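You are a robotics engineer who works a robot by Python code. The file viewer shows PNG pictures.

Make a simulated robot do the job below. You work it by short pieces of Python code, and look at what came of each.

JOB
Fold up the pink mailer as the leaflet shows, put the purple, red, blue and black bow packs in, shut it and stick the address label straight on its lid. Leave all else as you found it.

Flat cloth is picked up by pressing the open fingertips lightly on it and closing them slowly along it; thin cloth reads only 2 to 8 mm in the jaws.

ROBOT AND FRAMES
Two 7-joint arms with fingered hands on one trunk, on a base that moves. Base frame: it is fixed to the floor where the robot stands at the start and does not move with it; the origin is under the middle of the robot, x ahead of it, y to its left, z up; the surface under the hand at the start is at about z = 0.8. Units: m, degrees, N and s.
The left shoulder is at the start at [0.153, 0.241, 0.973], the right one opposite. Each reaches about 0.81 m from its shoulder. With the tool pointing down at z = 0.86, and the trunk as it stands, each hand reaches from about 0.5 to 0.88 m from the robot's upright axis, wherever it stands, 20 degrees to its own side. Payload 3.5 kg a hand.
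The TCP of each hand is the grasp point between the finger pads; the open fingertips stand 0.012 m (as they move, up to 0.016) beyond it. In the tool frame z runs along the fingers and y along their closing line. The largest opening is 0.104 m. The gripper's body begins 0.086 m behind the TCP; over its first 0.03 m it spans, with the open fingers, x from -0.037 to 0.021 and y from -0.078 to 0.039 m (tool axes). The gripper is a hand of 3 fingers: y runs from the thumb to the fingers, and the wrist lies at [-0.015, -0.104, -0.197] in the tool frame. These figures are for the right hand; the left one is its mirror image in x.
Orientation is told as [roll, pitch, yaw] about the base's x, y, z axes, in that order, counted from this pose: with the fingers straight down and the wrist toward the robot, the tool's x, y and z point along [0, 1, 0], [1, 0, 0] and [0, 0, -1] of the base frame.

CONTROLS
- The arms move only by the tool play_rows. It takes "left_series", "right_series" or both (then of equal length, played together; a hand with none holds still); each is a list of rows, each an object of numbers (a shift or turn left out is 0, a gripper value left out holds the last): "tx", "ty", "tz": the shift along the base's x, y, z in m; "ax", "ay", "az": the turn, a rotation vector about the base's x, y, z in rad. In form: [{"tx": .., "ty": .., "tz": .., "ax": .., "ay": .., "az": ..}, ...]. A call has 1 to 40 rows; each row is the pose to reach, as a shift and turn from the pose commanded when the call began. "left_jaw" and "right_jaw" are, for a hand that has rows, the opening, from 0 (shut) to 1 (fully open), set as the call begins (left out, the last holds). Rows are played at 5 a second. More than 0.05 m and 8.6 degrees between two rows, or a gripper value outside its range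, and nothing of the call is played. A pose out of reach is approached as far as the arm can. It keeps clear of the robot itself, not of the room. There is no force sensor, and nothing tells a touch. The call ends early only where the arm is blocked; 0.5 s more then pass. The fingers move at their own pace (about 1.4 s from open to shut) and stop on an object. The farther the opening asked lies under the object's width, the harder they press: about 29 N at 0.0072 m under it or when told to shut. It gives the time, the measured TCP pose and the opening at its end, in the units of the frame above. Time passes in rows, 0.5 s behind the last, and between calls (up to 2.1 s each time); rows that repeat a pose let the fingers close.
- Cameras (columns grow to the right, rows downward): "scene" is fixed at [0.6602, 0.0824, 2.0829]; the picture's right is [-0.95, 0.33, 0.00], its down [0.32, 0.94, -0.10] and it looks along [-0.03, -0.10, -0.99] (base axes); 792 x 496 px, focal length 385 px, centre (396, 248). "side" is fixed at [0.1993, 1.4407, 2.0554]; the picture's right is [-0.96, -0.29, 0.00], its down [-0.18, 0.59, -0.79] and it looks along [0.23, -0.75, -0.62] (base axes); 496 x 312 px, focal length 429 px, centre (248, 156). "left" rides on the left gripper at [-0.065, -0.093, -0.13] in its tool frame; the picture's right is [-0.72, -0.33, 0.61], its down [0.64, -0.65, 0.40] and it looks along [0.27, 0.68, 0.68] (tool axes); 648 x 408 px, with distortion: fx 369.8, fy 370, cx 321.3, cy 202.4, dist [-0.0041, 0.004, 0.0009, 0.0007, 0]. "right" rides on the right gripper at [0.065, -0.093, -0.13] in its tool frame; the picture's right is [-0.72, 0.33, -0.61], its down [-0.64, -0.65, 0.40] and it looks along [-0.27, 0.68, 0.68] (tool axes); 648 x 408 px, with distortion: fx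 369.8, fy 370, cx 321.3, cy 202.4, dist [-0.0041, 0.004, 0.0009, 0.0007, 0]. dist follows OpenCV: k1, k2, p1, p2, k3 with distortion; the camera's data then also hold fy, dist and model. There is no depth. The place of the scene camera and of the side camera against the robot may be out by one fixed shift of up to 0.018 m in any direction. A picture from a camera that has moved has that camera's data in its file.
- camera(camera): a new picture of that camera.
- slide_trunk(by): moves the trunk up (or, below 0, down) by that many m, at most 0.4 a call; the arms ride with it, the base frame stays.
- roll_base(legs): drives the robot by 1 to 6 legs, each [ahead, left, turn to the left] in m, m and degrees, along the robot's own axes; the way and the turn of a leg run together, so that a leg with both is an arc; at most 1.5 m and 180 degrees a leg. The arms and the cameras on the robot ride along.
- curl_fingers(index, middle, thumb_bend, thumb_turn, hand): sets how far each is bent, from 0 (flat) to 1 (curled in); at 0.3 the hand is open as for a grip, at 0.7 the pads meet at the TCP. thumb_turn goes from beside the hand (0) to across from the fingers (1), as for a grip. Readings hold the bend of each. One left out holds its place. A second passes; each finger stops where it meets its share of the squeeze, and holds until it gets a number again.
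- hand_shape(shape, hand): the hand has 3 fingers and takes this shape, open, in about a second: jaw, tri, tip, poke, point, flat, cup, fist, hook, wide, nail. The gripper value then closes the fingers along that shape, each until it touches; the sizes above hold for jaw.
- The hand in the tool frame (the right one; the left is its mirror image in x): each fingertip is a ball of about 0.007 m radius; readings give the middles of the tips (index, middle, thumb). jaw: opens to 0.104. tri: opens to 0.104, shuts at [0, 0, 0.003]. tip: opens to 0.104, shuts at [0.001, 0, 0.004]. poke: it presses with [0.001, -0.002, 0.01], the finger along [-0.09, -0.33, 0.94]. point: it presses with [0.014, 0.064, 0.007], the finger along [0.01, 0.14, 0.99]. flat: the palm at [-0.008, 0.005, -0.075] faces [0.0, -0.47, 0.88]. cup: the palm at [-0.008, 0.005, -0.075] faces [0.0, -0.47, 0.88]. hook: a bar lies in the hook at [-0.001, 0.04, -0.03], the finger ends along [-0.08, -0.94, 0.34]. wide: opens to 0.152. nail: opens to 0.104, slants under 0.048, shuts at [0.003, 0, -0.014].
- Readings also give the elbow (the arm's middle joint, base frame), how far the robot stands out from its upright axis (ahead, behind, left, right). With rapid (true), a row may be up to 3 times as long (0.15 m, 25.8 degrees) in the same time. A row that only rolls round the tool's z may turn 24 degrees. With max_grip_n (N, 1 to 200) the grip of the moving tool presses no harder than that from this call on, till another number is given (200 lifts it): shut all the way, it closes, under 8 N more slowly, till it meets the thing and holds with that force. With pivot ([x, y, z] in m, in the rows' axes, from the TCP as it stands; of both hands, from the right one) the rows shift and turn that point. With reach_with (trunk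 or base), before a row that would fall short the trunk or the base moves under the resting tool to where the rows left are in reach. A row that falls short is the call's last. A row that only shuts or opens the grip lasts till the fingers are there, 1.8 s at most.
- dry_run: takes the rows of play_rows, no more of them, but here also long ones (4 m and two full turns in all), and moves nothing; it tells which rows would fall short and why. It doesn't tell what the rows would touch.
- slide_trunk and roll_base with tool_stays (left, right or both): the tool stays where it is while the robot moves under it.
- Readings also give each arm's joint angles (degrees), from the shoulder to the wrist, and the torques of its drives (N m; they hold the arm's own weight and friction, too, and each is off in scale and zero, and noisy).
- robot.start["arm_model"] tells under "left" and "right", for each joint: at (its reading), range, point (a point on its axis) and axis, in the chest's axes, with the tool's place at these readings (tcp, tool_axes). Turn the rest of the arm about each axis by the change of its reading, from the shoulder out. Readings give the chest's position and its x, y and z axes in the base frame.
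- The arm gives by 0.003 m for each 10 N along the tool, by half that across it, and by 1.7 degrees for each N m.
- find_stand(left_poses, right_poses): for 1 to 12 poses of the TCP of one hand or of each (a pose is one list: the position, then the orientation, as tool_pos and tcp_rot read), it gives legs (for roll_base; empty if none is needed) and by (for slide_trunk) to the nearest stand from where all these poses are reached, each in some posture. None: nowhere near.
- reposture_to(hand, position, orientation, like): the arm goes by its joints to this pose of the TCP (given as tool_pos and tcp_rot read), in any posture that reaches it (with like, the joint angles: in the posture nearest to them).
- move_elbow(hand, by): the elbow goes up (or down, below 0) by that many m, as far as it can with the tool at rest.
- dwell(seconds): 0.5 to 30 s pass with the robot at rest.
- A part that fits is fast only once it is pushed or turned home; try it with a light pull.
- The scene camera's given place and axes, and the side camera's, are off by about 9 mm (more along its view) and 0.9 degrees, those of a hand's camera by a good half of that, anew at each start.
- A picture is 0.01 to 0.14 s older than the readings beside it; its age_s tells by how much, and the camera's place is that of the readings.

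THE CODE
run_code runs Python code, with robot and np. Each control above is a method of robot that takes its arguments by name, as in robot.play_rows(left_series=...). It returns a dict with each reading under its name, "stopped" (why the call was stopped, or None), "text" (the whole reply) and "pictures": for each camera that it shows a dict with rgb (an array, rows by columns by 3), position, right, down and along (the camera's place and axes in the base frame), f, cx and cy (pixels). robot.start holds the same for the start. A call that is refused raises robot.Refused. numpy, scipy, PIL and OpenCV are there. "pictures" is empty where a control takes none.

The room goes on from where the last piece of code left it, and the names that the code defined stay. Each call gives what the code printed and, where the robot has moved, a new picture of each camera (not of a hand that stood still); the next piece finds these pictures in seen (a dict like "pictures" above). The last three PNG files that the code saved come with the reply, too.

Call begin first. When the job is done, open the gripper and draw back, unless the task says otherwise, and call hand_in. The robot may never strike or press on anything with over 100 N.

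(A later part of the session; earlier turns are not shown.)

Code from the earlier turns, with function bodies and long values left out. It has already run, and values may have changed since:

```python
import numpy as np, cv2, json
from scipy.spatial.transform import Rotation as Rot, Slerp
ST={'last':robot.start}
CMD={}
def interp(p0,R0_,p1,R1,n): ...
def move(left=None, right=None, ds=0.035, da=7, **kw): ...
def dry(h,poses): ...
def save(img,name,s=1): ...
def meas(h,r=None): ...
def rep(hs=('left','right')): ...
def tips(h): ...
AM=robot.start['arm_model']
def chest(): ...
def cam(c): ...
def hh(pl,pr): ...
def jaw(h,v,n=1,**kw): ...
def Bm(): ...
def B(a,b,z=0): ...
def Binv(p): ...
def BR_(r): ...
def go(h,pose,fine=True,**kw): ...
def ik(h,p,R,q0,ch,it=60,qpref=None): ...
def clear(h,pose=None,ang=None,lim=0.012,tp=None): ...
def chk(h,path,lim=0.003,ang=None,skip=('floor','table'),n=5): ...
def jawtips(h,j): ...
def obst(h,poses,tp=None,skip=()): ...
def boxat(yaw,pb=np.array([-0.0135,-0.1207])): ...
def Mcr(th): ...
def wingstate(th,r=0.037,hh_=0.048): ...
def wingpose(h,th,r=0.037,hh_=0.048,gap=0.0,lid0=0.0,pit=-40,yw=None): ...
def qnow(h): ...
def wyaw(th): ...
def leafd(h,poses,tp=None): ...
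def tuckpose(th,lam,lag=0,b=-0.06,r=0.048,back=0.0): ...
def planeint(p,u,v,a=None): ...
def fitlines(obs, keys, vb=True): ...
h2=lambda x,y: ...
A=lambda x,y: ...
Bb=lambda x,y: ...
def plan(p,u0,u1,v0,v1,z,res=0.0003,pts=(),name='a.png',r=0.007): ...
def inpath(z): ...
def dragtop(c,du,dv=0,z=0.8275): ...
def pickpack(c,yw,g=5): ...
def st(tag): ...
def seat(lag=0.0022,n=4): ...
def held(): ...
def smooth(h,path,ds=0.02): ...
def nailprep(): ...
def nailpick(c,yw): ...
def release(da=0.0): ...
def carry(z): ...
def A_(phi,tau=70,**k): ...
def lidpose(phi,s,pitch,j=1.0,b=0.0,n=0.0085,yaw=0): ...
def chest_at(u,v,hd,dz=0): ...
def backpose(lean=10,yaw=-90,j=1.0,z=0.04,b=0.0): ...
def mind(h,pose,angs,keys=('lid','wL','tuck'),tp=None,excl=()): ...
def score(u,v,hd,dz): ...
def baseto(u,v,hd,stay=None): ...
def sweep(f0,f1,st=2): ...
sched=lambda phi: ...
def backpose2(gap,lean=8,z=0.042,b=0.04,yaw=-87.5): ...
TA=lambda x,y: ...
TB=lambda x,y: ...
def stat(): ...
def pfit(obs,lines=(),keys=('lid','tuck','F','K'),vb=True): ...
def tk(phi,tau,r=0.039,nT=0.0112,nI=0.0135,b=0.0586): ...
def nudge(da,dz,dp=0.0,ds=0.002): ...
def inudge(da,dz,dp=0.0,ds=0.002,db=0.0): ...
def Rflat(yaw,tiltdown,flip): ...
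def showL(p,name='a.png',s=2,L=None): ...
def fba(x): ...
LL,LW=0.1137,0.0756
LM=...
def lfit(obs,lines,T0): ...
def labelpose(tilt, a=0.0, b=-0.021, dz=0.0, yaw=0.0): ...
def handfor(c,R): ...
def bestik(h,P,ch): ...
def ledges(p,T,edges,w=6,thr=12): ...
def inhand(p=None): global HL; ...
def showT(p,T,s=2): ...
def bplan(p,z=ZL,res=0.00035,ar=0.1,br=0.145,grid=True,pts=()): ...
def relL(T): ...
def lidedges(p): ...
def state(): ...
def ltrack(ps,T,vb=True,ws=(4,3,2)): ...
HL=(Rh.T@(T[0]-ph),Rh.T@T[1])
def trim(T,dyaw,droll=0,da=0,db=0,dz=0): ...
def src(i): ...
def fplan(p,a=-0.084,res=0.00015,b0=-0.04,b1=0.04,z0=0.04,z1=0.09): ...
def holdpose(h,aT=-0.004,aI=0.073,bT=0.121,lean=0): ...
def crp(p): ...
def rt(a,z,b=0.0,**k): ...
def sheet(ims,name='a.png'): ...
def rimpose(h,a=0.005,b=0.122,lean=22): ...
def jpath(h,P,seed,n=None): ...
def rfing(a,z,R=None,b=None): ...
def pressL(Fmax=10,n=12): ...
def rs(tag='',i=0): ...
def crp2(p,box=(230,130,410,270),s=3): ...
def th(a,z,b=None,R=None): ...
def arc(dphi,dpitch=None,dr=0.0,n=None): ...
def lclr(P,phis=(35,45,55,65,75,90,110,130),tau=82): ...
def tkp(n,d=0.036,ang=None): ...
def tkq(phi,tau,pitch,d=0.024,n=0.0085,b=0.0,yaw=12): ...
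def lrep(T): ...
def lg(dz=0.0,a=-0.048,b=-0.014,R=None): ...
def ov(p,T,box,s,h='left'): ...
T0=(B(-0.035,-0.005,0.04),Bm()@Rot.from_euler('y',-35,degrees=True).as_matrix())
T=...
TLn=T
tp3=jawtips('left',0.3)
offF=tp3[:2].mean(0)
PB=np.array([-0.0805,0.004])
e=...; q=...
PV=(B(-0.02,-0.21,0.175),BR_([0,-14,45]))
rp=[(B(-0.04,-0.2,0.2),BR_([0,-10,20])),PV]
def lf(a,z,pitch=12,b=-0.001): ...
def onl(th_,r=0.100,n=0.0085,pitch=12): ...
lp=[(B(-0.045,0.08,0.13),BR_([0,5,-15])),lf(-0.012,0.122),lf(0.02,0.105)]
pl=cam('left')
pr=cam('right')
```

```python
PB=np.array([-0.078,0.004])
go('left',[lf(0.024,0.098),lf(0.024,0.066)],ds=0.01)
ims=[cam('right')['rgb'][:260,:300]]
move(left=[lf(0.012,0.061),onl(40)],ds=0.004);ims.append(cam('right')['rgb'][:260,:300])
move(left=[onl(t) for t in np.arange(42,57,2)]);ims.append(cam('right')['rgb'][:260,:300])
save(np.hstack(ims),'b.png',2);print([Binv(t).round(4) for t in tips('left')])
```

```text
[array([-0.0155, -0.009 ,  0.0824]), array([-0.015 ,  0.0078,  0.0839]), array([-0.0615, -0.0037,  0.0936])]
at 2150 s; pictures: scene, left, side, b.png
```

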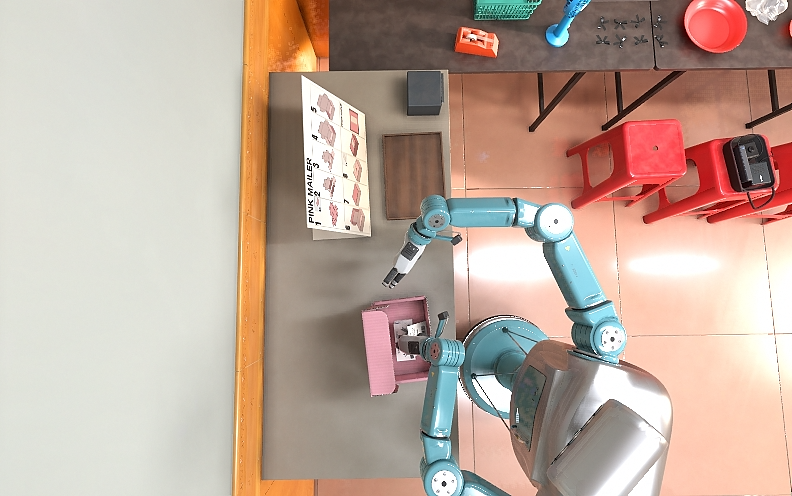

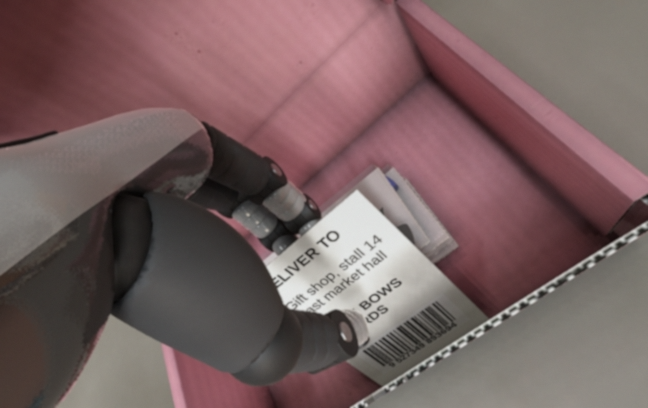

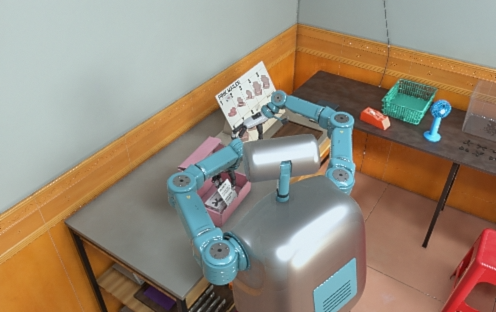

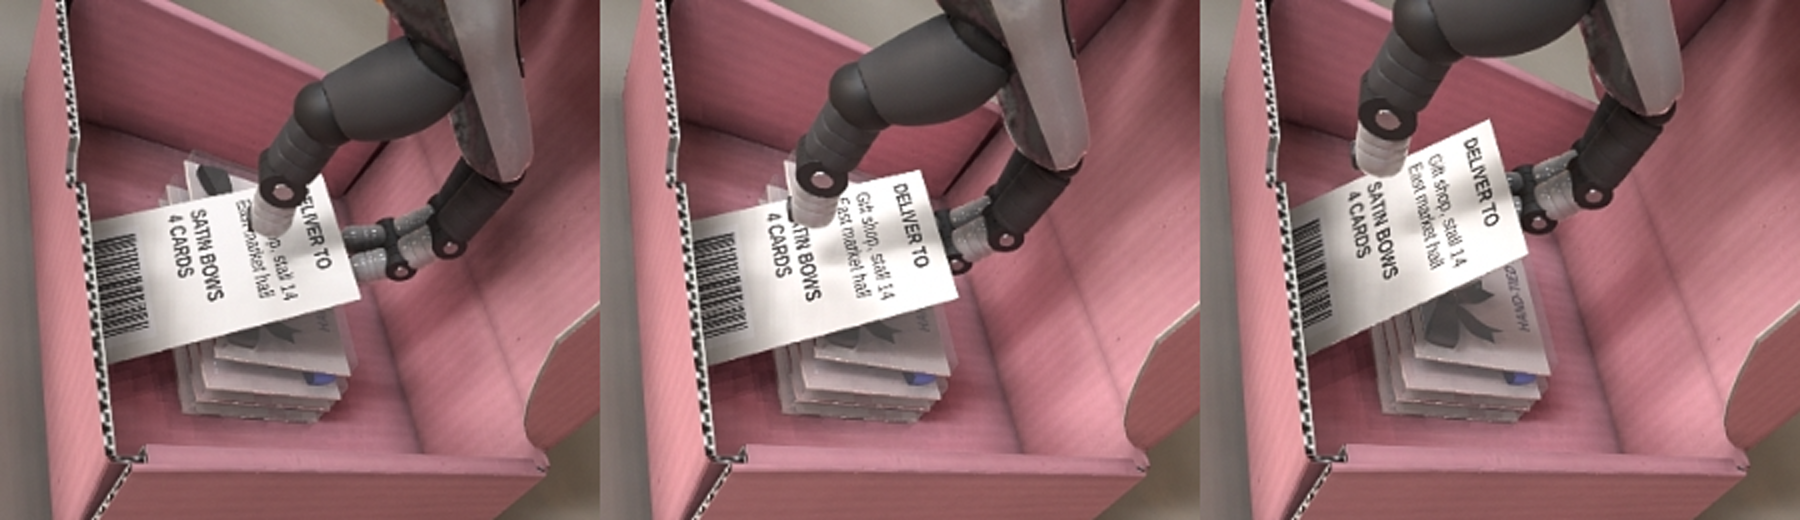

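```python
move(left=[onl(t,r=0.099,pitch=12+(t-56)*0.3) for t in np.arange(58,67,2)]);ims=[cam('right')['rgb'][:260,:300]]
for j in (0.22,0.14,0.06): jaw('left',j,n=2)
ims.append(cam('right')['rgb'][:260,:300])
jaw('left',0.0,n=5,max_grip_n=14);ims.append(cam('right')['rgb'][:260,:300])
save(np.hstack(ims),'b.png',2);print([Binv(t).round(4) for t in tips('left')],ST['last']['left_fingertips'])
```

```text
[array([-0.0477, -0.01  ,  0.0972]), array([-0.0471,  0.0069,  0.0973]), array([-0.0573, -0.0042,  0.102 ])] [[-0.0061, 0.0044, 0.0041], [0.0108, 0.0051, 0.0038], [-0.0002, -0.006, 0.0019]]
at 2159 s; pictures: scene, left, side, b.png
```

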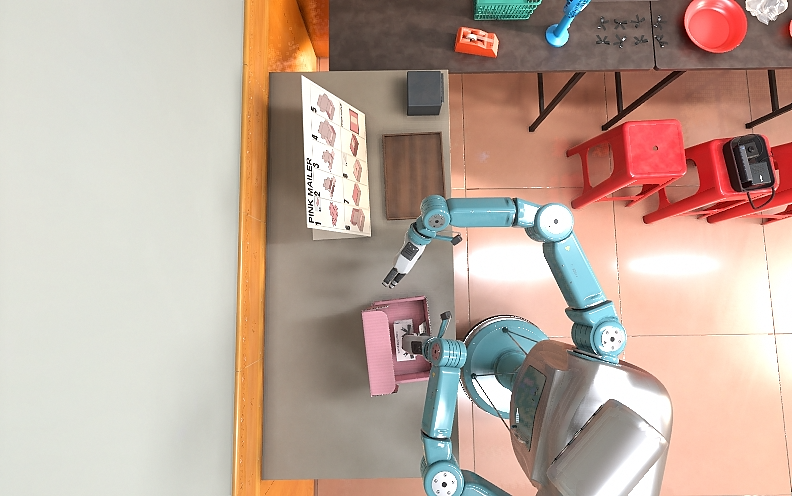

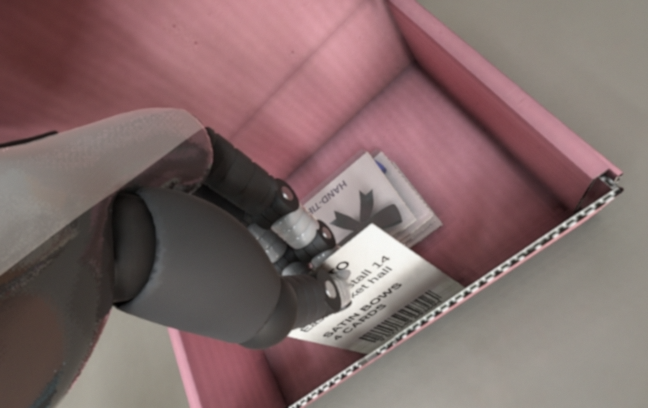

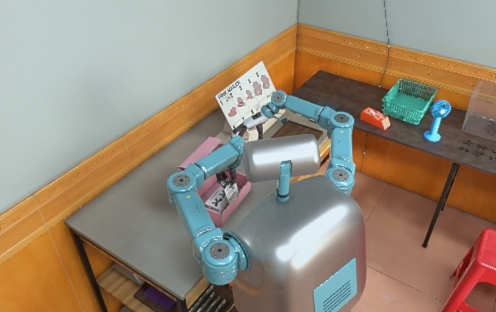

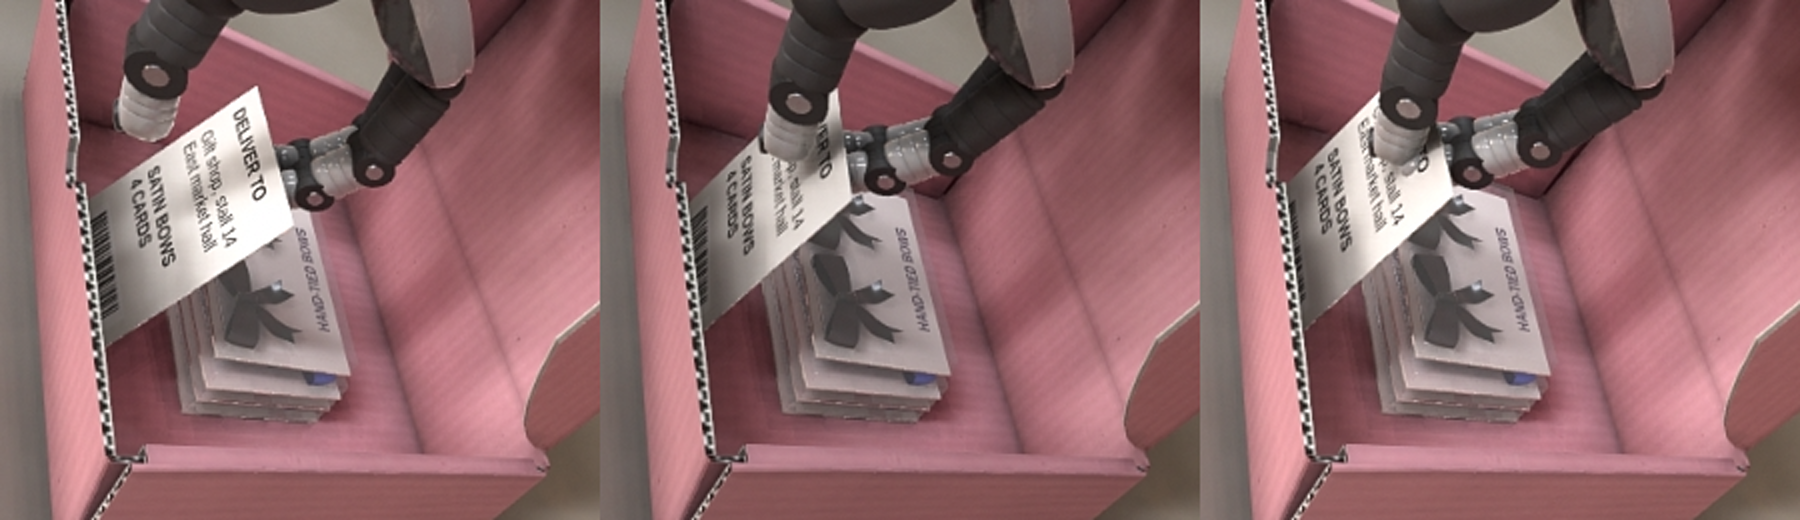

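```python
p0,R0l=CMD['left']
lp=[(p0+Bm()@[0.002,0,0.012],R0l),(p0+Bm()@[0.0,0,0.045],BR_([0,12,0])),(p0+Bm()@[-0.006,0,0.095],BR_([0,-4,0])),(p0+Bm()@[-0.03,0.01,0.125],BR_([0,-12,0]))]
assert chk('left',lp,lim=0.015)
move(left=lp[0],ds=0.004);ims=[cam('right')['rgb'][:260,:300]]
move(left=lp[1],ds=0.01);ims.append(cam('right')['rgb'][:260,:300])
move(left=lp[2:],ds=0.012,da=3);ims.append(cam('right')['rgb'][:260,:300])
save(np.hstack(ims),'b.png',2);pl=cam('left');save(pl['rgb'],'c.png',2)
```

```text
left contacts {} | every row is in reach
at 2167 s; pictures: scene, left, side, b.png, c.png
```

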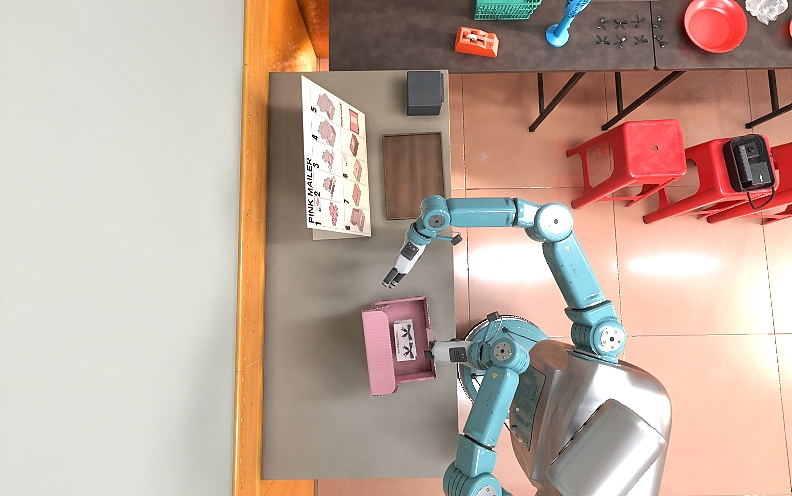

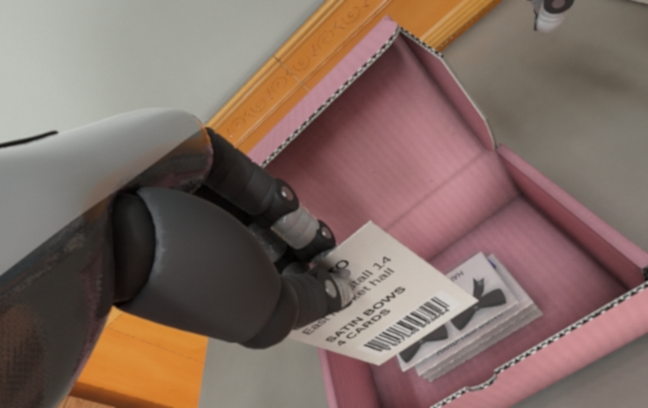

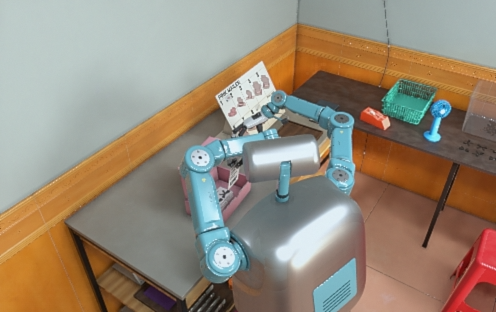

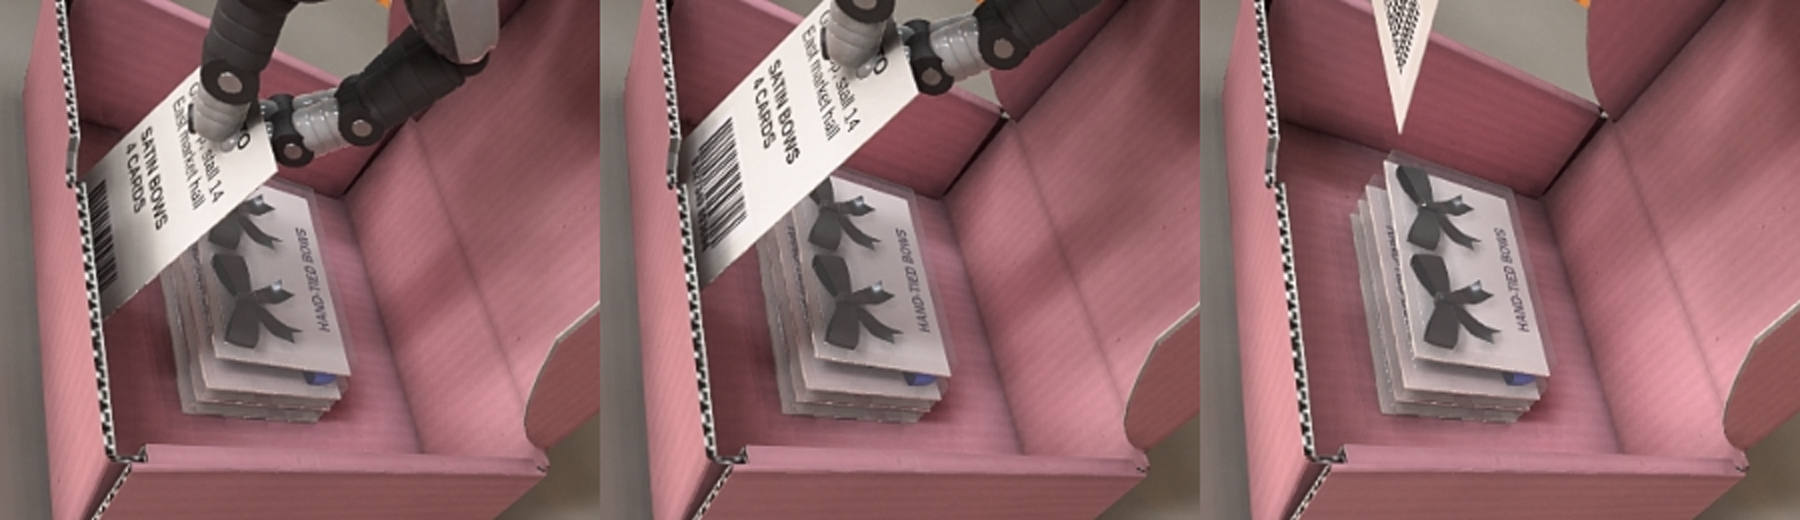

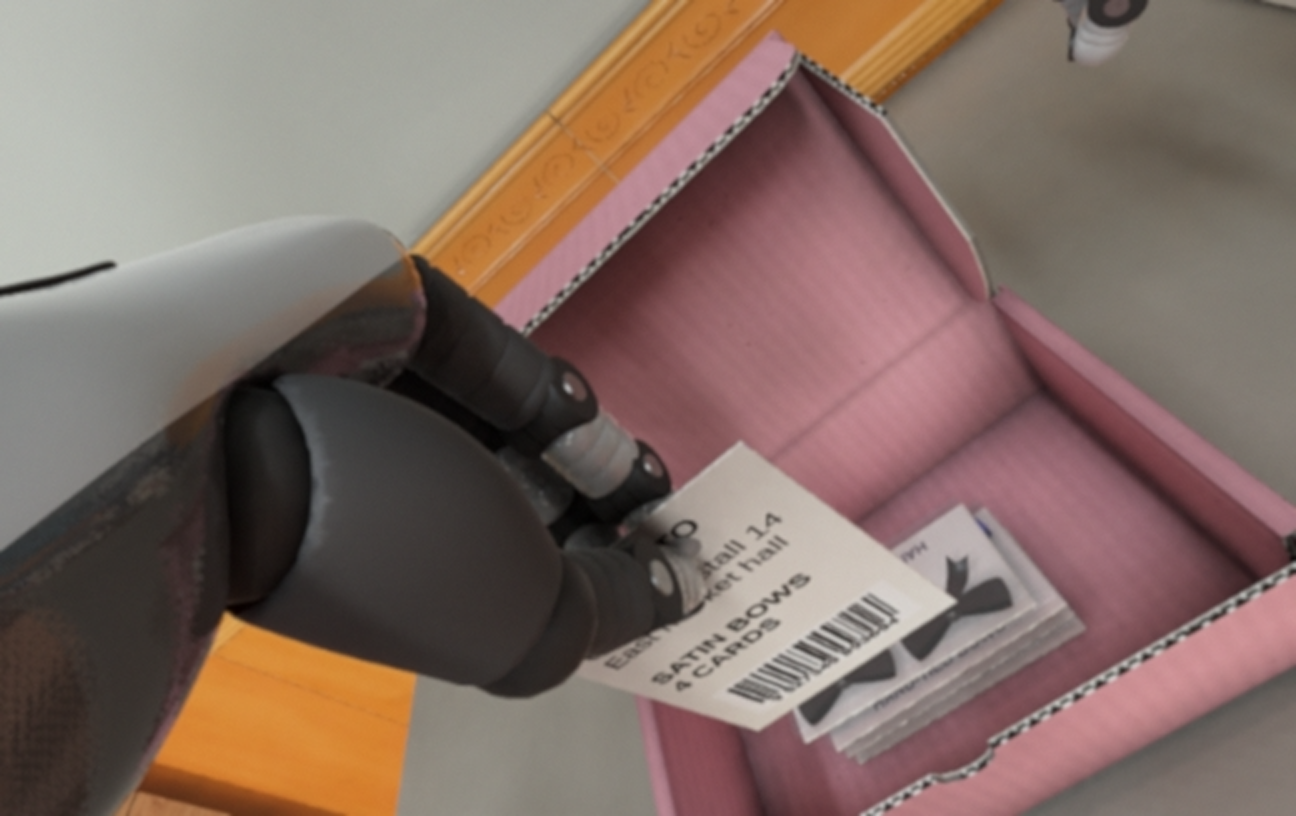

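```python
ph,Rh=meas('left')
Rin=np.array([[0,0,-1.],[-1,0,0],[0,-1,0]]).T  # label x,y,z in tool axes
Rin[:,1]=np.cross(Rin[:,2],Rin[:,0])
T0=(ph+Rh@np.array([0,0,0.045]),Rh@Rin)
T,e=lfit([(pl,'fr',h2(741,441)),(pl,'nr',h2(956,601)),(pl,'nl',h2(759,731))],[(pl,'fl','nl',h2(580,672)),(pl,'fl','fr',h2(675,492))],T0);print(e)
HLl=(Rh.T@(T[0]-ph),Rh.T@T[1]);print(HLl[0].round(4),Rot.from_matrix(Rin.T@HLl[1]).as_euler('xyz',degrees=True).round(1),((tips('left')-T[0])@T[1]).round(4))
print('old right',HL[0].round(4),HL[1].round(2))
RinR=np.array([[0,0,1.],[0,0,0],[0,-1,0]]).T;RinR[:,1]=np.cross(RinR[:,2],RinR[:,0])
def hov(c,yaw,beta,dip=0):
    x=Rot.from_euler('z',yaw,degrees=True).apply([0,np.cos(np.radians(dip)),np.sin(np.radians(dip))]);n0=Rot.from_euler('z',yaw,degrees=True).apply([-1,0,0])
    n=Rot.from_rotvec(x*np.radians(beta)).apply(n0);RL=np.array([x,np.cross(n,x),n]).T
    Rl_=RL@HLl[1].T;Rr=RL@RinR.T
    return (np.array(c),RL),(c-Rl_@HLl[0],Rl_),(c+RL@np.array([-LL/2+0.008,0,0]),Rr)
res=[]
for c in ([0.55,0.5,1.12],[0.62,0.5,1.15],[0.5,0.52,1.1]):
  for beta in (0,30,60):
    for dip in (0,25):
        _,Pl,Pr=hov(c,-15,beta,dip);o=[]
        for h,P in (('left',Pl),('right',Pr)):
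            q=qnow(h);rg=np.array(AM[h]['range'])
            for Pi in interp(*CMD[h],*P,4): q,e=ik(h,*Pi,q,chest(),it=15)
            o.append((q.round(0).astype(int).tolist(),round(float(e),1),int(np.minimum(q-rg[:,0],rg[:,1]-q).min())))
        print(c,beta,dip,o,round(hh(Pl,Pr),3))
```

```text
0.3179173982813793
[ 0.0004 -0.0049  0.0487] [-1.   4.7  0.1] [[ 0.0452 -0.0065 -0.0058]
 [ 0.0456  0.0104 -0.0062]
 [ 0.047  -0.0016  0.0049]]
old right [ 0.0021 -0.011   0.0494] [[-0.   -1.   -0.01]
 [-0.15  0.01 -0.99]
 [ 0.99 -0.   -0.15]]
[0.55, 0.5, 1.12] 0 0 [([74, 49, -55, 133, 29, -36, 141], 0.0, 10), ([78, 65, -60, 130, 51, -14, 125], 0.1, 14)] 0.091
[0.55, 0.5, 1.12] 0 25 [([117, 50, -81, 128, 59, -45, 127], 0.0, 16), ([46, 52, -44, 127, 119, 8, 47], 0.0, 17)] 0.091
[0.55, 0.5, 1.12] 30 0 [([95, 51, -65, 129, 63, -45, 150], 0.0, 15), ([142, 63, -123, 127, 100, -10, 120], 0.0, 17)] 0.091
[0.55, 0.5, 1.12] 30 25 [([120, 42, -75, 119, 82, -66, 137], 0.0, 25), ([50, 54, -37, 127, 79, -18, 120], 0.0, 16)] 0.091
[0.55, 0.5, 1.12] 60 0 [([113, 49, -79, 117, 101, -50, 148], 0.0, 23), ([121, 61, -92, 117, 121, -42, 125], 0.0, 27)] 0.091
[0.55, 0.5, 1.12] 60 25 [([130, 35, -83, 104, 106, -75, 146], 0.0, 25), ([70, 60, -52, 120, 121, -30, 114], 0.0, 23)] 0.091
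[0.62, 0.5, 1.15] 0 0 [([91, 50, -67, 117, 41, -23, 136], 0.0, 26), ([90, 55, -67, 113, 72, -15, 105], 0.0, 30)] 0.091
[0.62, 0.5, 1.15] 0 25 [([115, 46, -78, 110, 73, -42, 106], 0.0, 33), ([63, 45, -52, 112, 119, 5, 51], 0.0, 31)] 0.091
[0.62, 0.5, 1.15] 30 0 [([108, 49, -77, 112, 82, -36, 133], 0.0, 32), ([125, 54, -101, 109, 112, -20, 107], 0.0, 34)] 0.091
[0.62, 0.5, 1.15] 30 25 [([120, 38, -74, 101, 88, -66, 121], 0.0, 43), ([72, 49, -53, 112, 93, -15, 112], 0.0, 31)] 0.091
[0.62, 0.5, 1.15] 60 0 [([112, 43, -74, 97, 109, -57, 133], 0.0, 38), ([122, 49, -90, 98, 127, -47, 118], 0.0, 37)] 0.091
[0.62, 0.5, 1.15] 60 25 [([129, 29, -82, 83, 108, -80, 131], 0.0, 34), ([82, 49, -57, 103, 123, -36, 112], 0.0, 40)] 0.091
[0.5, 0.52, 1.1] 0 0 [([56, 47, -40, 141, 34, -39, 128], 12.6, 3), ([61, 68, -47, 141, 37, -19, 134], 1.7, 3)] 0.091
[0.5, 0.52, 1.1] 0 25 [([106, 53, -70, 141, 54, -55, 132], 0.0, 3), ([33, 53, -39, 136, 124, 11, 35], 0.0, 7)] 0.091
[0.5, 0.52, 1.1] 30 0 [([83, 53, -54, 141, 58, -53, 153], 2.1, 3), ([109, 72, -87, 140, 72, -24, 142], 0.0, 4)] 0.091
[0.5, 0.52, 1.1] 30 25 [([118, 46, -72, 132, 79, -69, 146], 0.0, 11), ([42, 60, -38, 138, 50, -12, 146], 0.1, 5)] 0.091
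[0.5, 0.52, 1.1] 60 0 [([104, 53, -69, 130, 92, -53, 158], 0.0, 13), ([131, 67, -103, 130, 116, -35, 133], 0.0, 13)] 0.091
[0.5, 0.52, 1.1] 60 25 [([132, 40, -84, 118, 106, -72, 155], 0.0, 16), ([67, 67, -56, 132, 116, -21, 117], 0.0, 11)] 0.091
at 2167 s; pictures: none, as the robot has not moved
```

```python
TH_,Pl,Pr=hov([0.61,0.5,1.19],-15,35,12)
Prb=(Pr[0]-Pr[1]@np.array([0,0,0.05]),Pr[1])
lp=[(CMD['left'][0]+[0.0,0.03,0.10],CMD['left'][1]),Pl]
rp=[(CMD['right'][0]+[-0.03,-0.02,0.14],CMD['right'][1]),Prb]
print(chk('left',lp,lim=0.03),chk('right',rp,lim=0.03),obst('right',rp),hh(Pl,Prb))
```

```text
left contacts {} | every row is in reach
right contacts {} | every row is in reach
True True {'tray': 0.282, 'leaf': 0.149, 'block': 0.486} 0.13626624006139348
at 2169 s; pictures: scene, side
```

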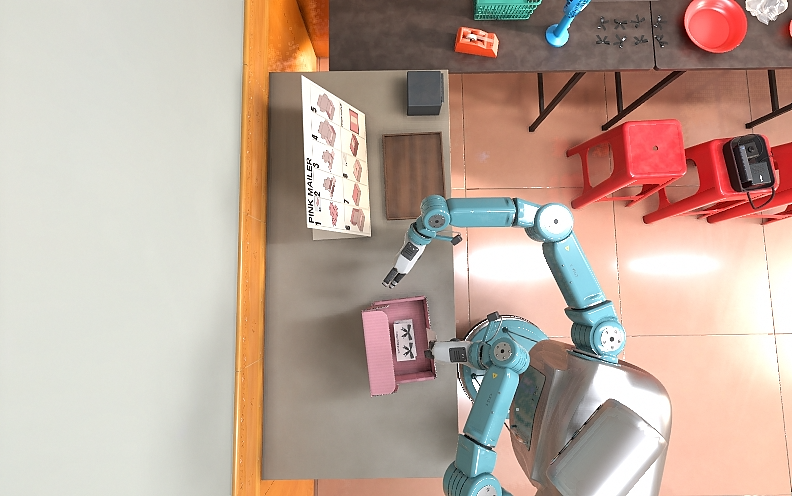

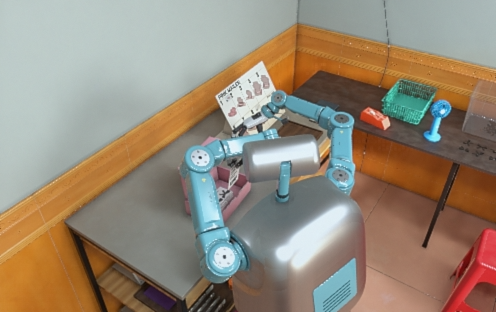

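```python
move(left=lp,ds=0.02,da=4)
move(right=rp,right_jaw=0.3);rep()
pl=cam('left');pr=cam('right');save(np.hstack([pl['rgb'],pr['rgb']]),'b.png',1.5)
```

```text
left pos [0.6223 0.5451 1.2   ] rpy [-72.4  34.2  -0.9] gap 0.0 err [-0.0012 -0.0009 -0.0001] aerr [-0.3  0.4  0.3] 
   q [117.0, 41.4, -69.8, 102.5, 92.2, -60.4, 128.1] elb [0.5086 0.9796 1.1687] bend [0.7, 0.71, 0.7, 1.0]
right pos [0.5846 0.4067 1.1678] rpy [105.   34.3  -6.4] gap 0.0322 err [-0.0004  0.0001 -0.0016] aerr [0.4 0.1 0.1] 
   q [114.9, 63.5, -90.8, 109.7, 136.5, -21.8, 87.5] elb [0.1933 0.1142 1.1292] bend [0.58, 0.58, 0.57, 1.0]
at 2182 s; pictures: scene, right, left, side, b.png
```

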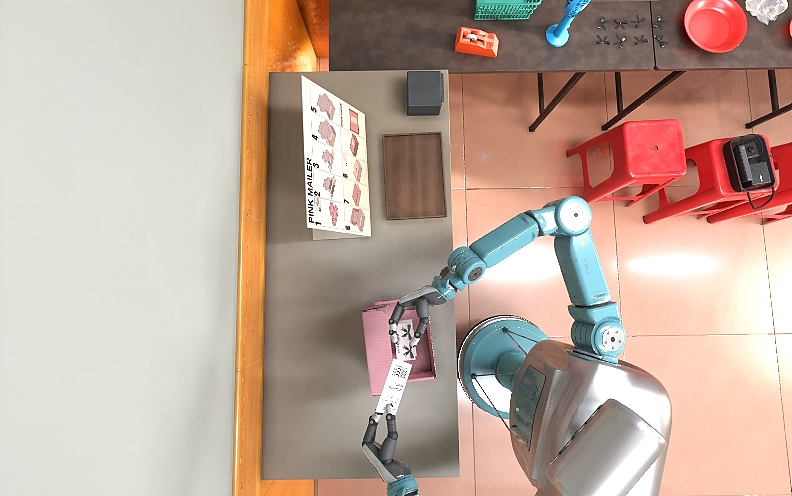

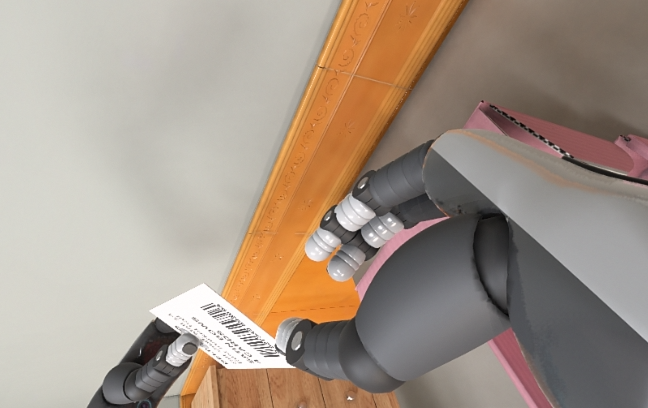

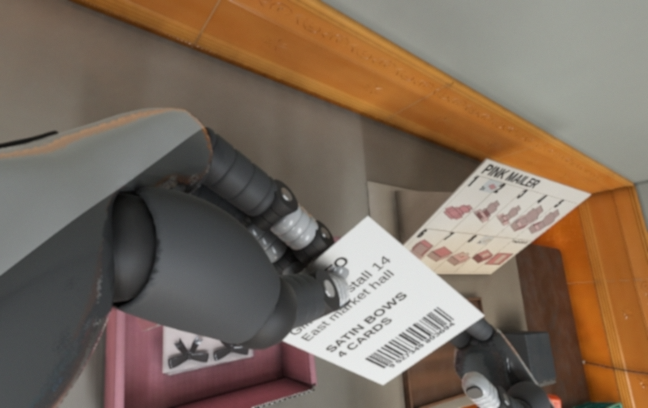

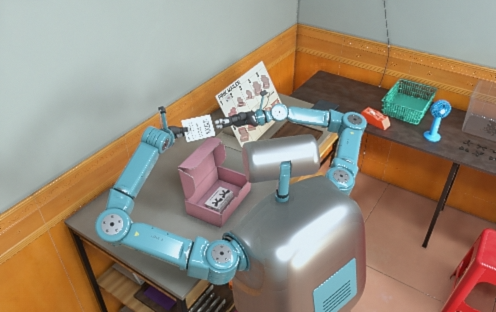

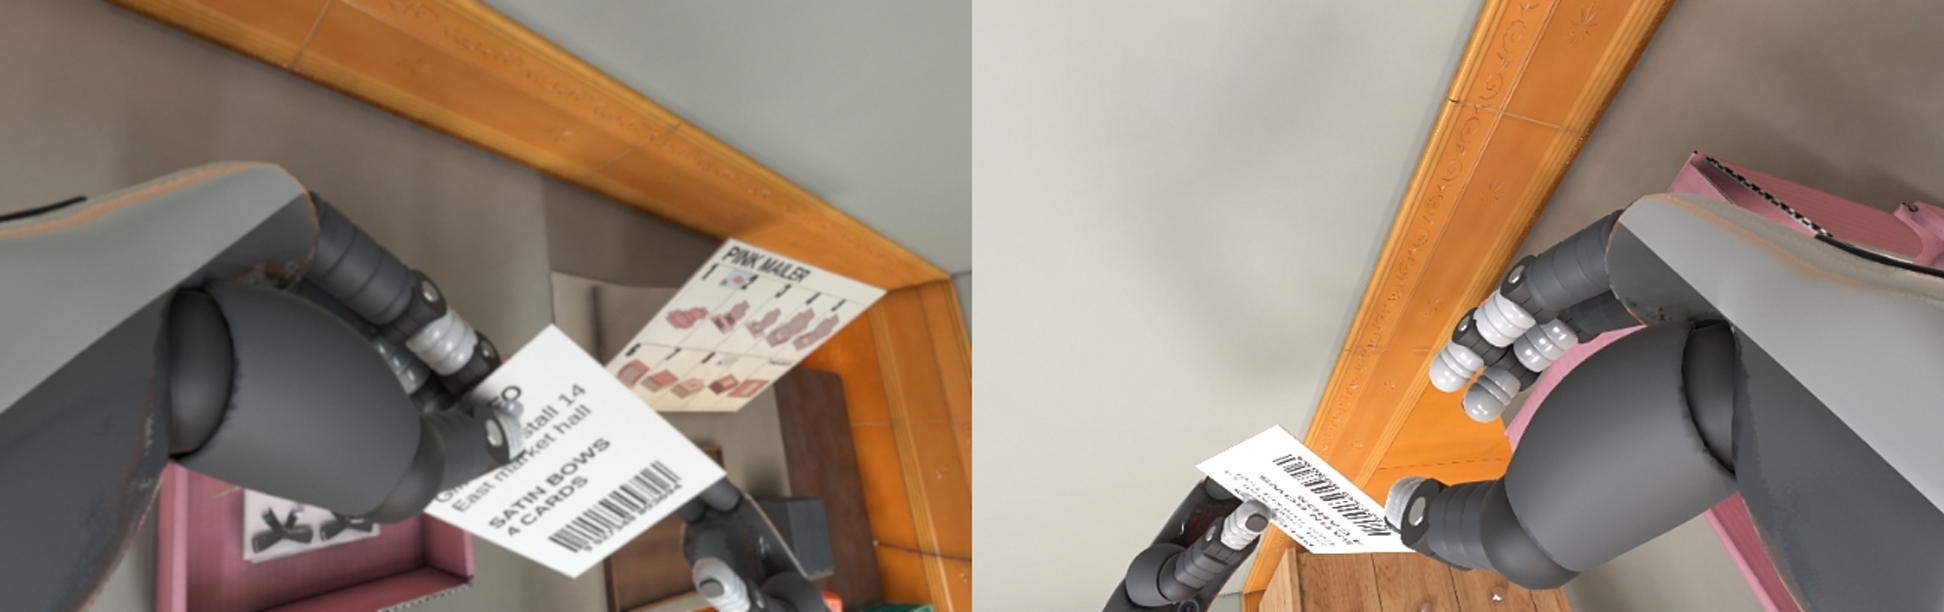

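```python
g=lambda x,y:((x+0.5)/1.5-0.5,(y+0.5)/1.5-0.5)
ph,Rh=meas('left');T0=(ph+Rh@HLl[0],Rh@HLl[1])
oL=[(pl,'fr',g(553,324)),(pl,'nr',g(726,472)),(pl,'nl',g(575,577))];lL=[(pl,'fl','nl',g(424,511)),(pl,'fl','fr',g(480,382))]
oR=[(pr,'nr',g(1279-972,424)),(pr,'fr',g(1196-972,467)),(pr,'fl',g(1311-972,553))];lR=[(pr,'fl','nl',g(1412-972,551)),(pr,'nr','nl',g(1385-972,507))]
def inR(T):
    p,R=meas('right');print('  rel right: near edge',(R.T@(T[0]+T[1]@[-LL/2,0,0]-p)).round(4),'rot',Rot.from_matrix(RinR.T@R.T@T[1]).as_euler('xyz',degrees=True).round(1))
def inL(T):
    p,R=meas('left');print('  rel left: c',(R.T@(T[0]-p)).round(4),'rot',Rot.from_matrix(Rin.T@R.T@T[1]).as_euler('xyz',degrees=True).round(1))
for o,l in ((oL,lL),(oR,lR),(oL+oR,lL+lR)):
    T,e=lfit(o,l,T0);print(round(e,2));inR(T);inL(T)
    if o is oR: TR_=T
    if o is oL: TLl=T
```

```text
0.52
  rel right: near edge [ 0.0023 -0.0101  0.0473] rot [ 2.7  5.8 -0.1]
  rel left: c [-0.0009 -0.0078  0.0427] rot [ 1.5 10.1 -0.8]
0.52
  rel right: near edge [-0.0006 -0.0109  0.0469] rot [ 2.7  5.  -0.7]
  rel left: c [ 0.0014 -0.0093  0.0428] rot [ 1.4  9.3 -1.3]
1.87
  rel right: near edge [ 0.0011 -0.0105  0.0477] rot [ 2.9  5.6 -0.5]
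  rel left: c [-0.0001 -0.0083  0.0422] rot [ 1.7  9.9 -1.2]
at 2182 s; pictures: none, as the robot has not moved
```

```python
HLold=(HL[0].copy(),HL[1].copy())
RinH=RinR@Rot.from_euler('y',-7,degrees=True).as_matrix()
HL=(np.array([0,-0.001,0.0035])+RinH@np.array([LL/2-0.013,0,0]),RinH)
Tm=(TR_[0],Rot.from_matrix([TR_[1],TLl[1]]).mean().as_matrix())
Pg=handfor(*Tm);Pg1=(Pg[0]-Tm[1]@np.array([0.035,0,0]),Pg[1])
print(dry('right',[Pg1,Pg]).split('\n')[0],hh(CMD['left'],Pg))
go('right',Pg1,ds=0.01,da=4);go('right',Pg,ds=0.006)
pl=cam('left');pr=cam('right');save(np.hstack([ov(pl,TLl,(240,180,540,408),3,'right'),ov(pr,Tm,(120,180,420,408),3,'right')]),'b.png');print(((tips('right')-Tm[0])@Tm[1]).round(4))
```

```text
every row is in reach 0.07255491479709233
[[-0.0453 -0.0046 -0.0237]
 [-0.0461  0.0128 -0.0226]
 [-0.0413  0.0016  0.0226]]
at 2186 s; pictures: scene, right, side, b.png
```

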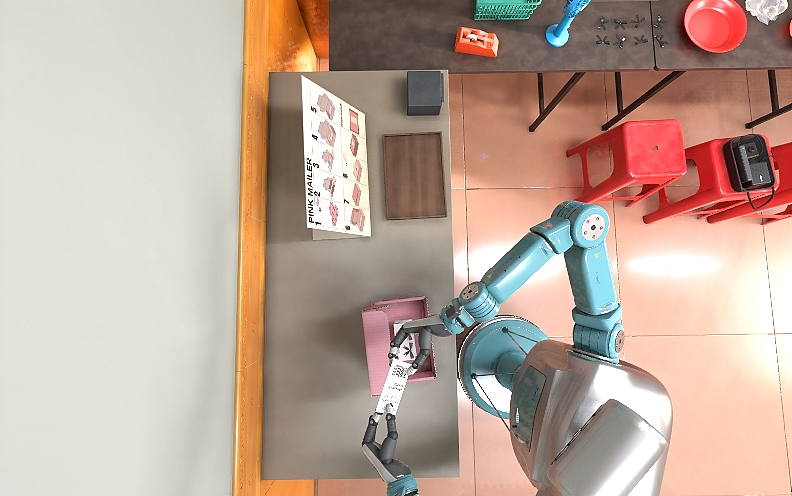

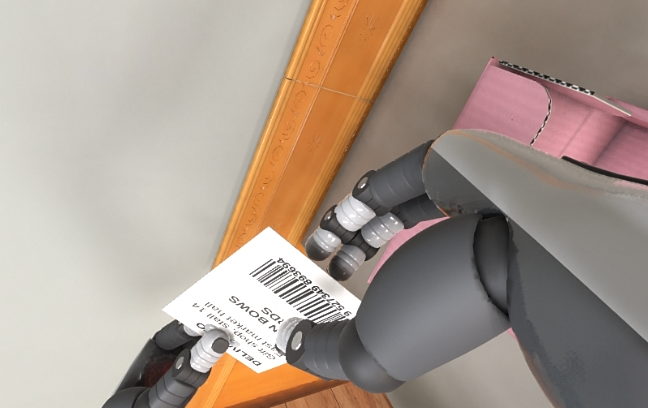

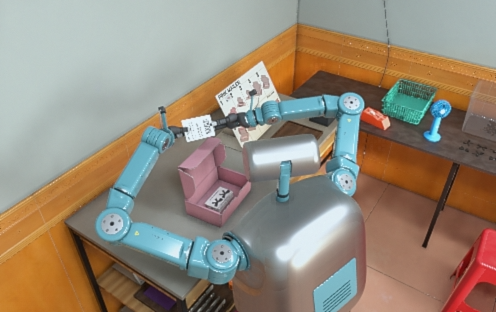

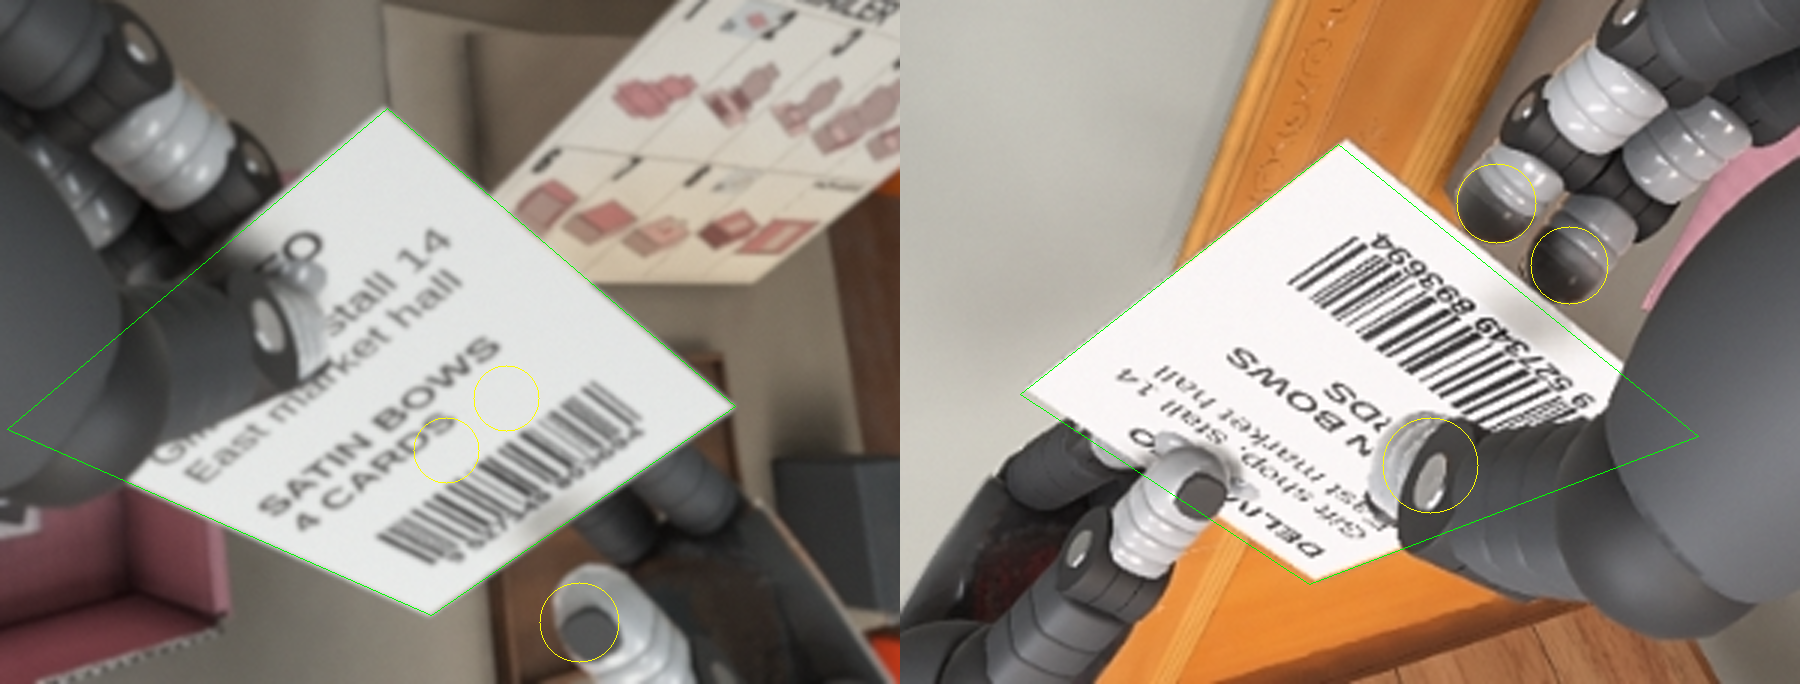

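```python
jaw('right',0.14,n=3,max_grip_n=12);jaw('right',0.06,n=2);jaw('right',0.0,n=5,max_grip_n=12)
print(ST['last']['right_fingertips'],((tips('right')-Tm[0])@Tm[1]).round(4))
p1=cam('right');save(p1['rgb'][180:,120:420],'c.png',3)
tp_=np.array(ST['last']['right_fingertips'])
if tp_[0,1]-tp_[2,1]<0.016:
    jaw('left',0.25,n=5)
    move(left=(CMD['left'][0]+Tm[1]@np.array([0.05,0,0]),None),ds=0.01)
pr=cam('right');save(pr['rgb'][180:,120:420],'b.png',3)
```

```text
[[0.0057, 0.007, 0.0029], [-0.0107, 0.0081, 0.0031], [-0.0001, -0.0038, 0.0004]] [[-0.0447 -0.0038 -0.008 ]
 [-0.0447  0.0126 -0.009 ]
 [-0.0459  0.0019  0.0031]]
at 2194 s; pictures: scene, right, left, side, c.png, b.png
```

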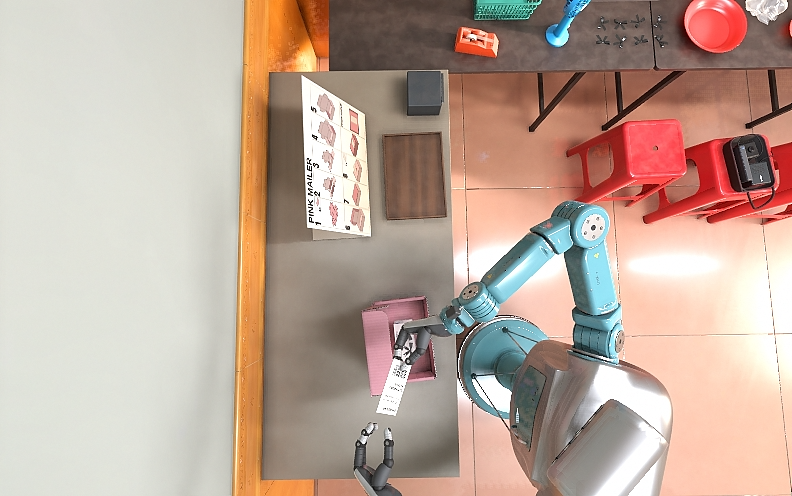

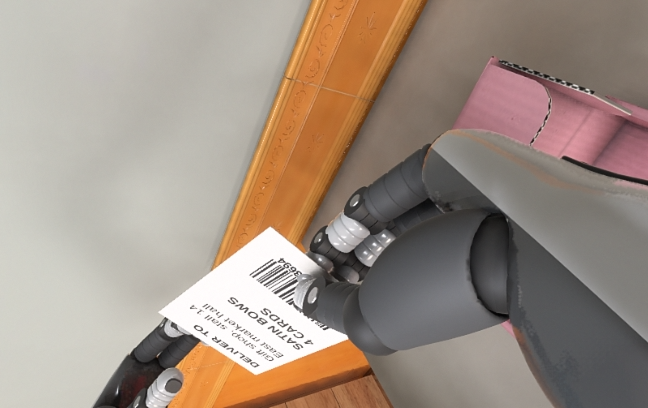

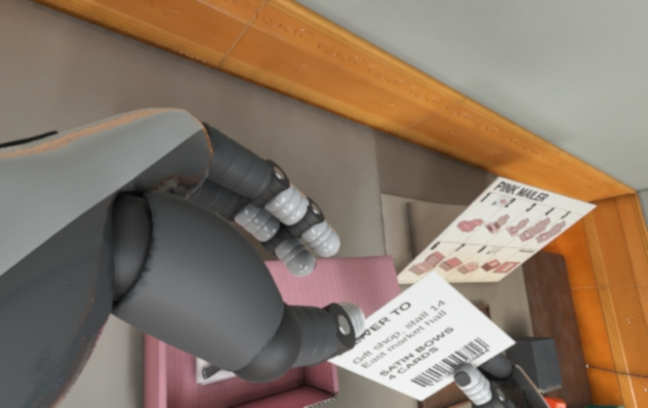

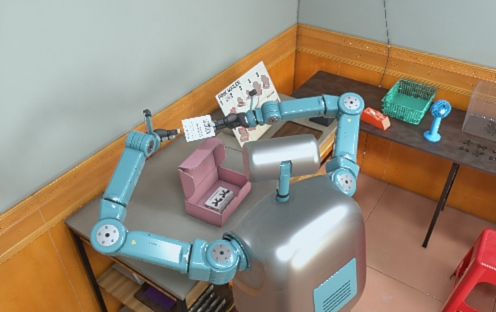

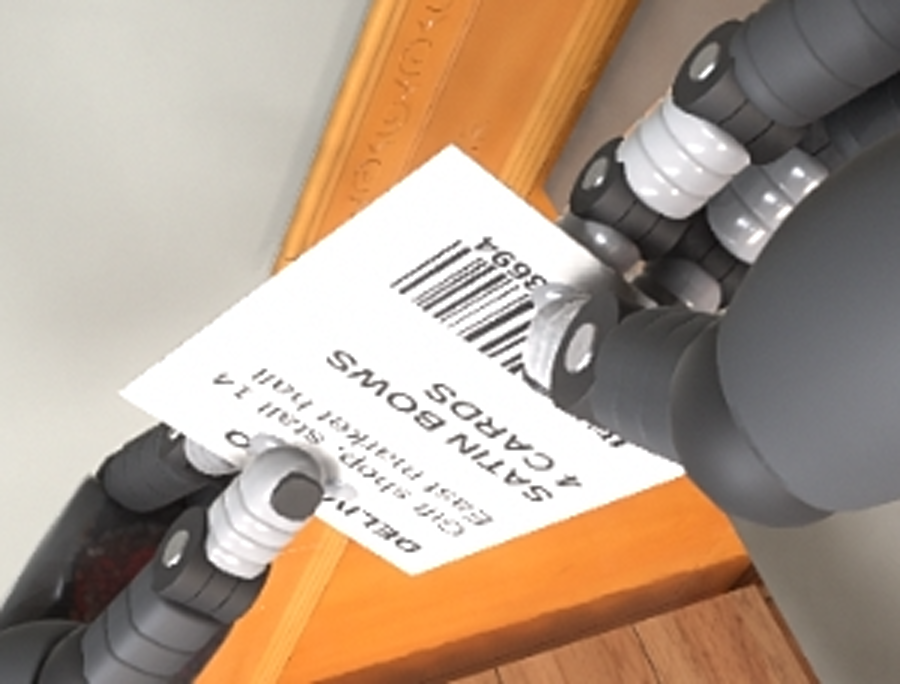

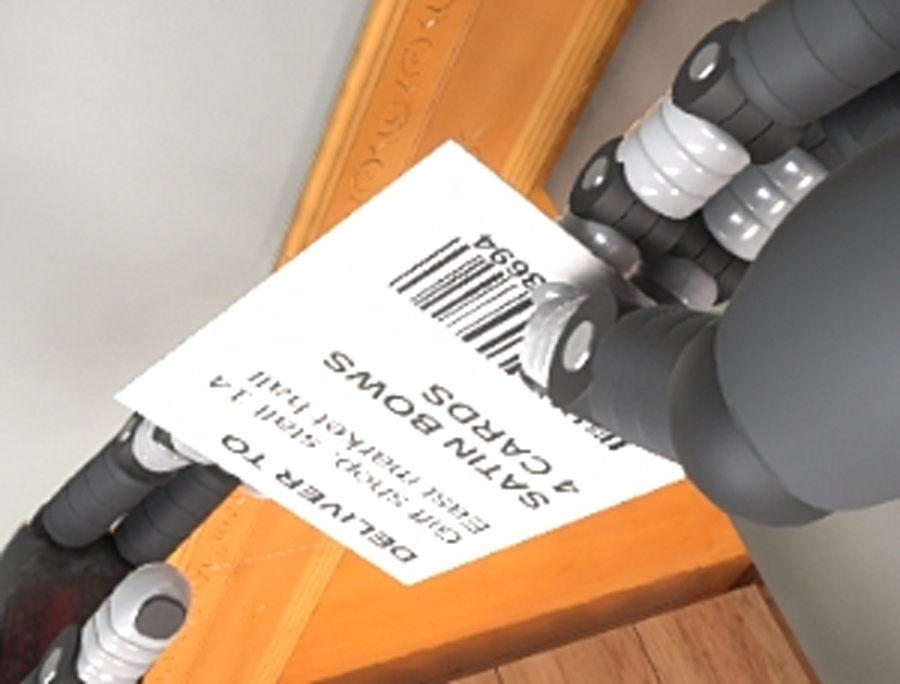

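```python
T,ln,p=inhand(pr)
rep()
Pf=(np.array([0.50,0.30,1.16]),Rflat(5,8,1))
mid=interp(*CMD['right'],*Pf,12)
print(dry('right',mid))
q=qnow('right');rg=np.array(AM['right']['range'])
for P in mid:
    q,e=ik('right',*P,q,chest(),it=15);print(q.round(0),round(e,1))
```

```text
label n 56 rms 0.13
t 2194.3 in hand [ 0.0431 -0.0025  0.0073] [-1.34 -7.94 -0.99] thumb [-0.0411  0.0006  0.0024]
left pos [0.64   0.5916 1.2085] rpy [-72.5  34.2  -0.9] gap 0.026 err [-0.     -0.0009  0.0001] aerr [-0.4  0.4  0.3] 
   q [115.9, 47.4, -67.6, 101.1, 97.9, -62.2, 120.0] elb [0.4921 1.0075 1.1633] bend [0.6, 0.6, 0.59, 1.0]
right pos [0.59   0.4622 1.1839] rpy [ 96.5  39.6 -20.7] gap 0.0036 err [-0.0007  0.0014 -0.0012] aerr [0.  0.3 0.3] 
   q [144.7, 52.8, -116.4, 117.6, 90.2, -16.5, 152.6] elb [0.2005 0.1464 1.2267] bend [0.71, 0.7, 0.72, 1.0]
right hand would fall short: row 7, 8, 9, 10, 11, 12 (row 7: joint 6, 7 at its end (1 is at the shoulder); short by 0.014 m and 6.0 degrees; another posture of the arm reaches the last pose; with reach_with the robot looks for a place from which the rows are in reach)
right fingertips at the last pose, as now bent (base frame): [[0.57, 0.121, 1.154], [0.573, 0.137, 1.153], [0.57, 0.126, 1.166]]
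[ 142.   57. -111.  122.   80.  -23.  167.] 0.0
[110.  59. -72. 125.  75. -45. 169.] 0.1
[ 83.  49. -36. 127.  69. -69. 169.] 0.0
[ 72.  34. -17. 129.  62. -91. 168.] 0.0
[  70.   24.   -8.  131.   57. -105.  169.] 0.0
[  69.   19.   -3.  132.   54. -112.  169.] 7.8
[  66.   19.   -0.  133.   53. -112.  169.] 22.6
[  63.   19.    3.  134.   53. -112.  169.] 37.2
[  61.   19.    7.  135.   52. -112.  169.] 51.6
[  58.   18.   10.  136.   50. -112.  169.] 65.7
[  55.   16.   13.  138.   47. -112.  169.] 79.6
[  53.   13.   15.  140.   43. -112.  169.] 93.1
at 2194 s; pictures: scene, side
```

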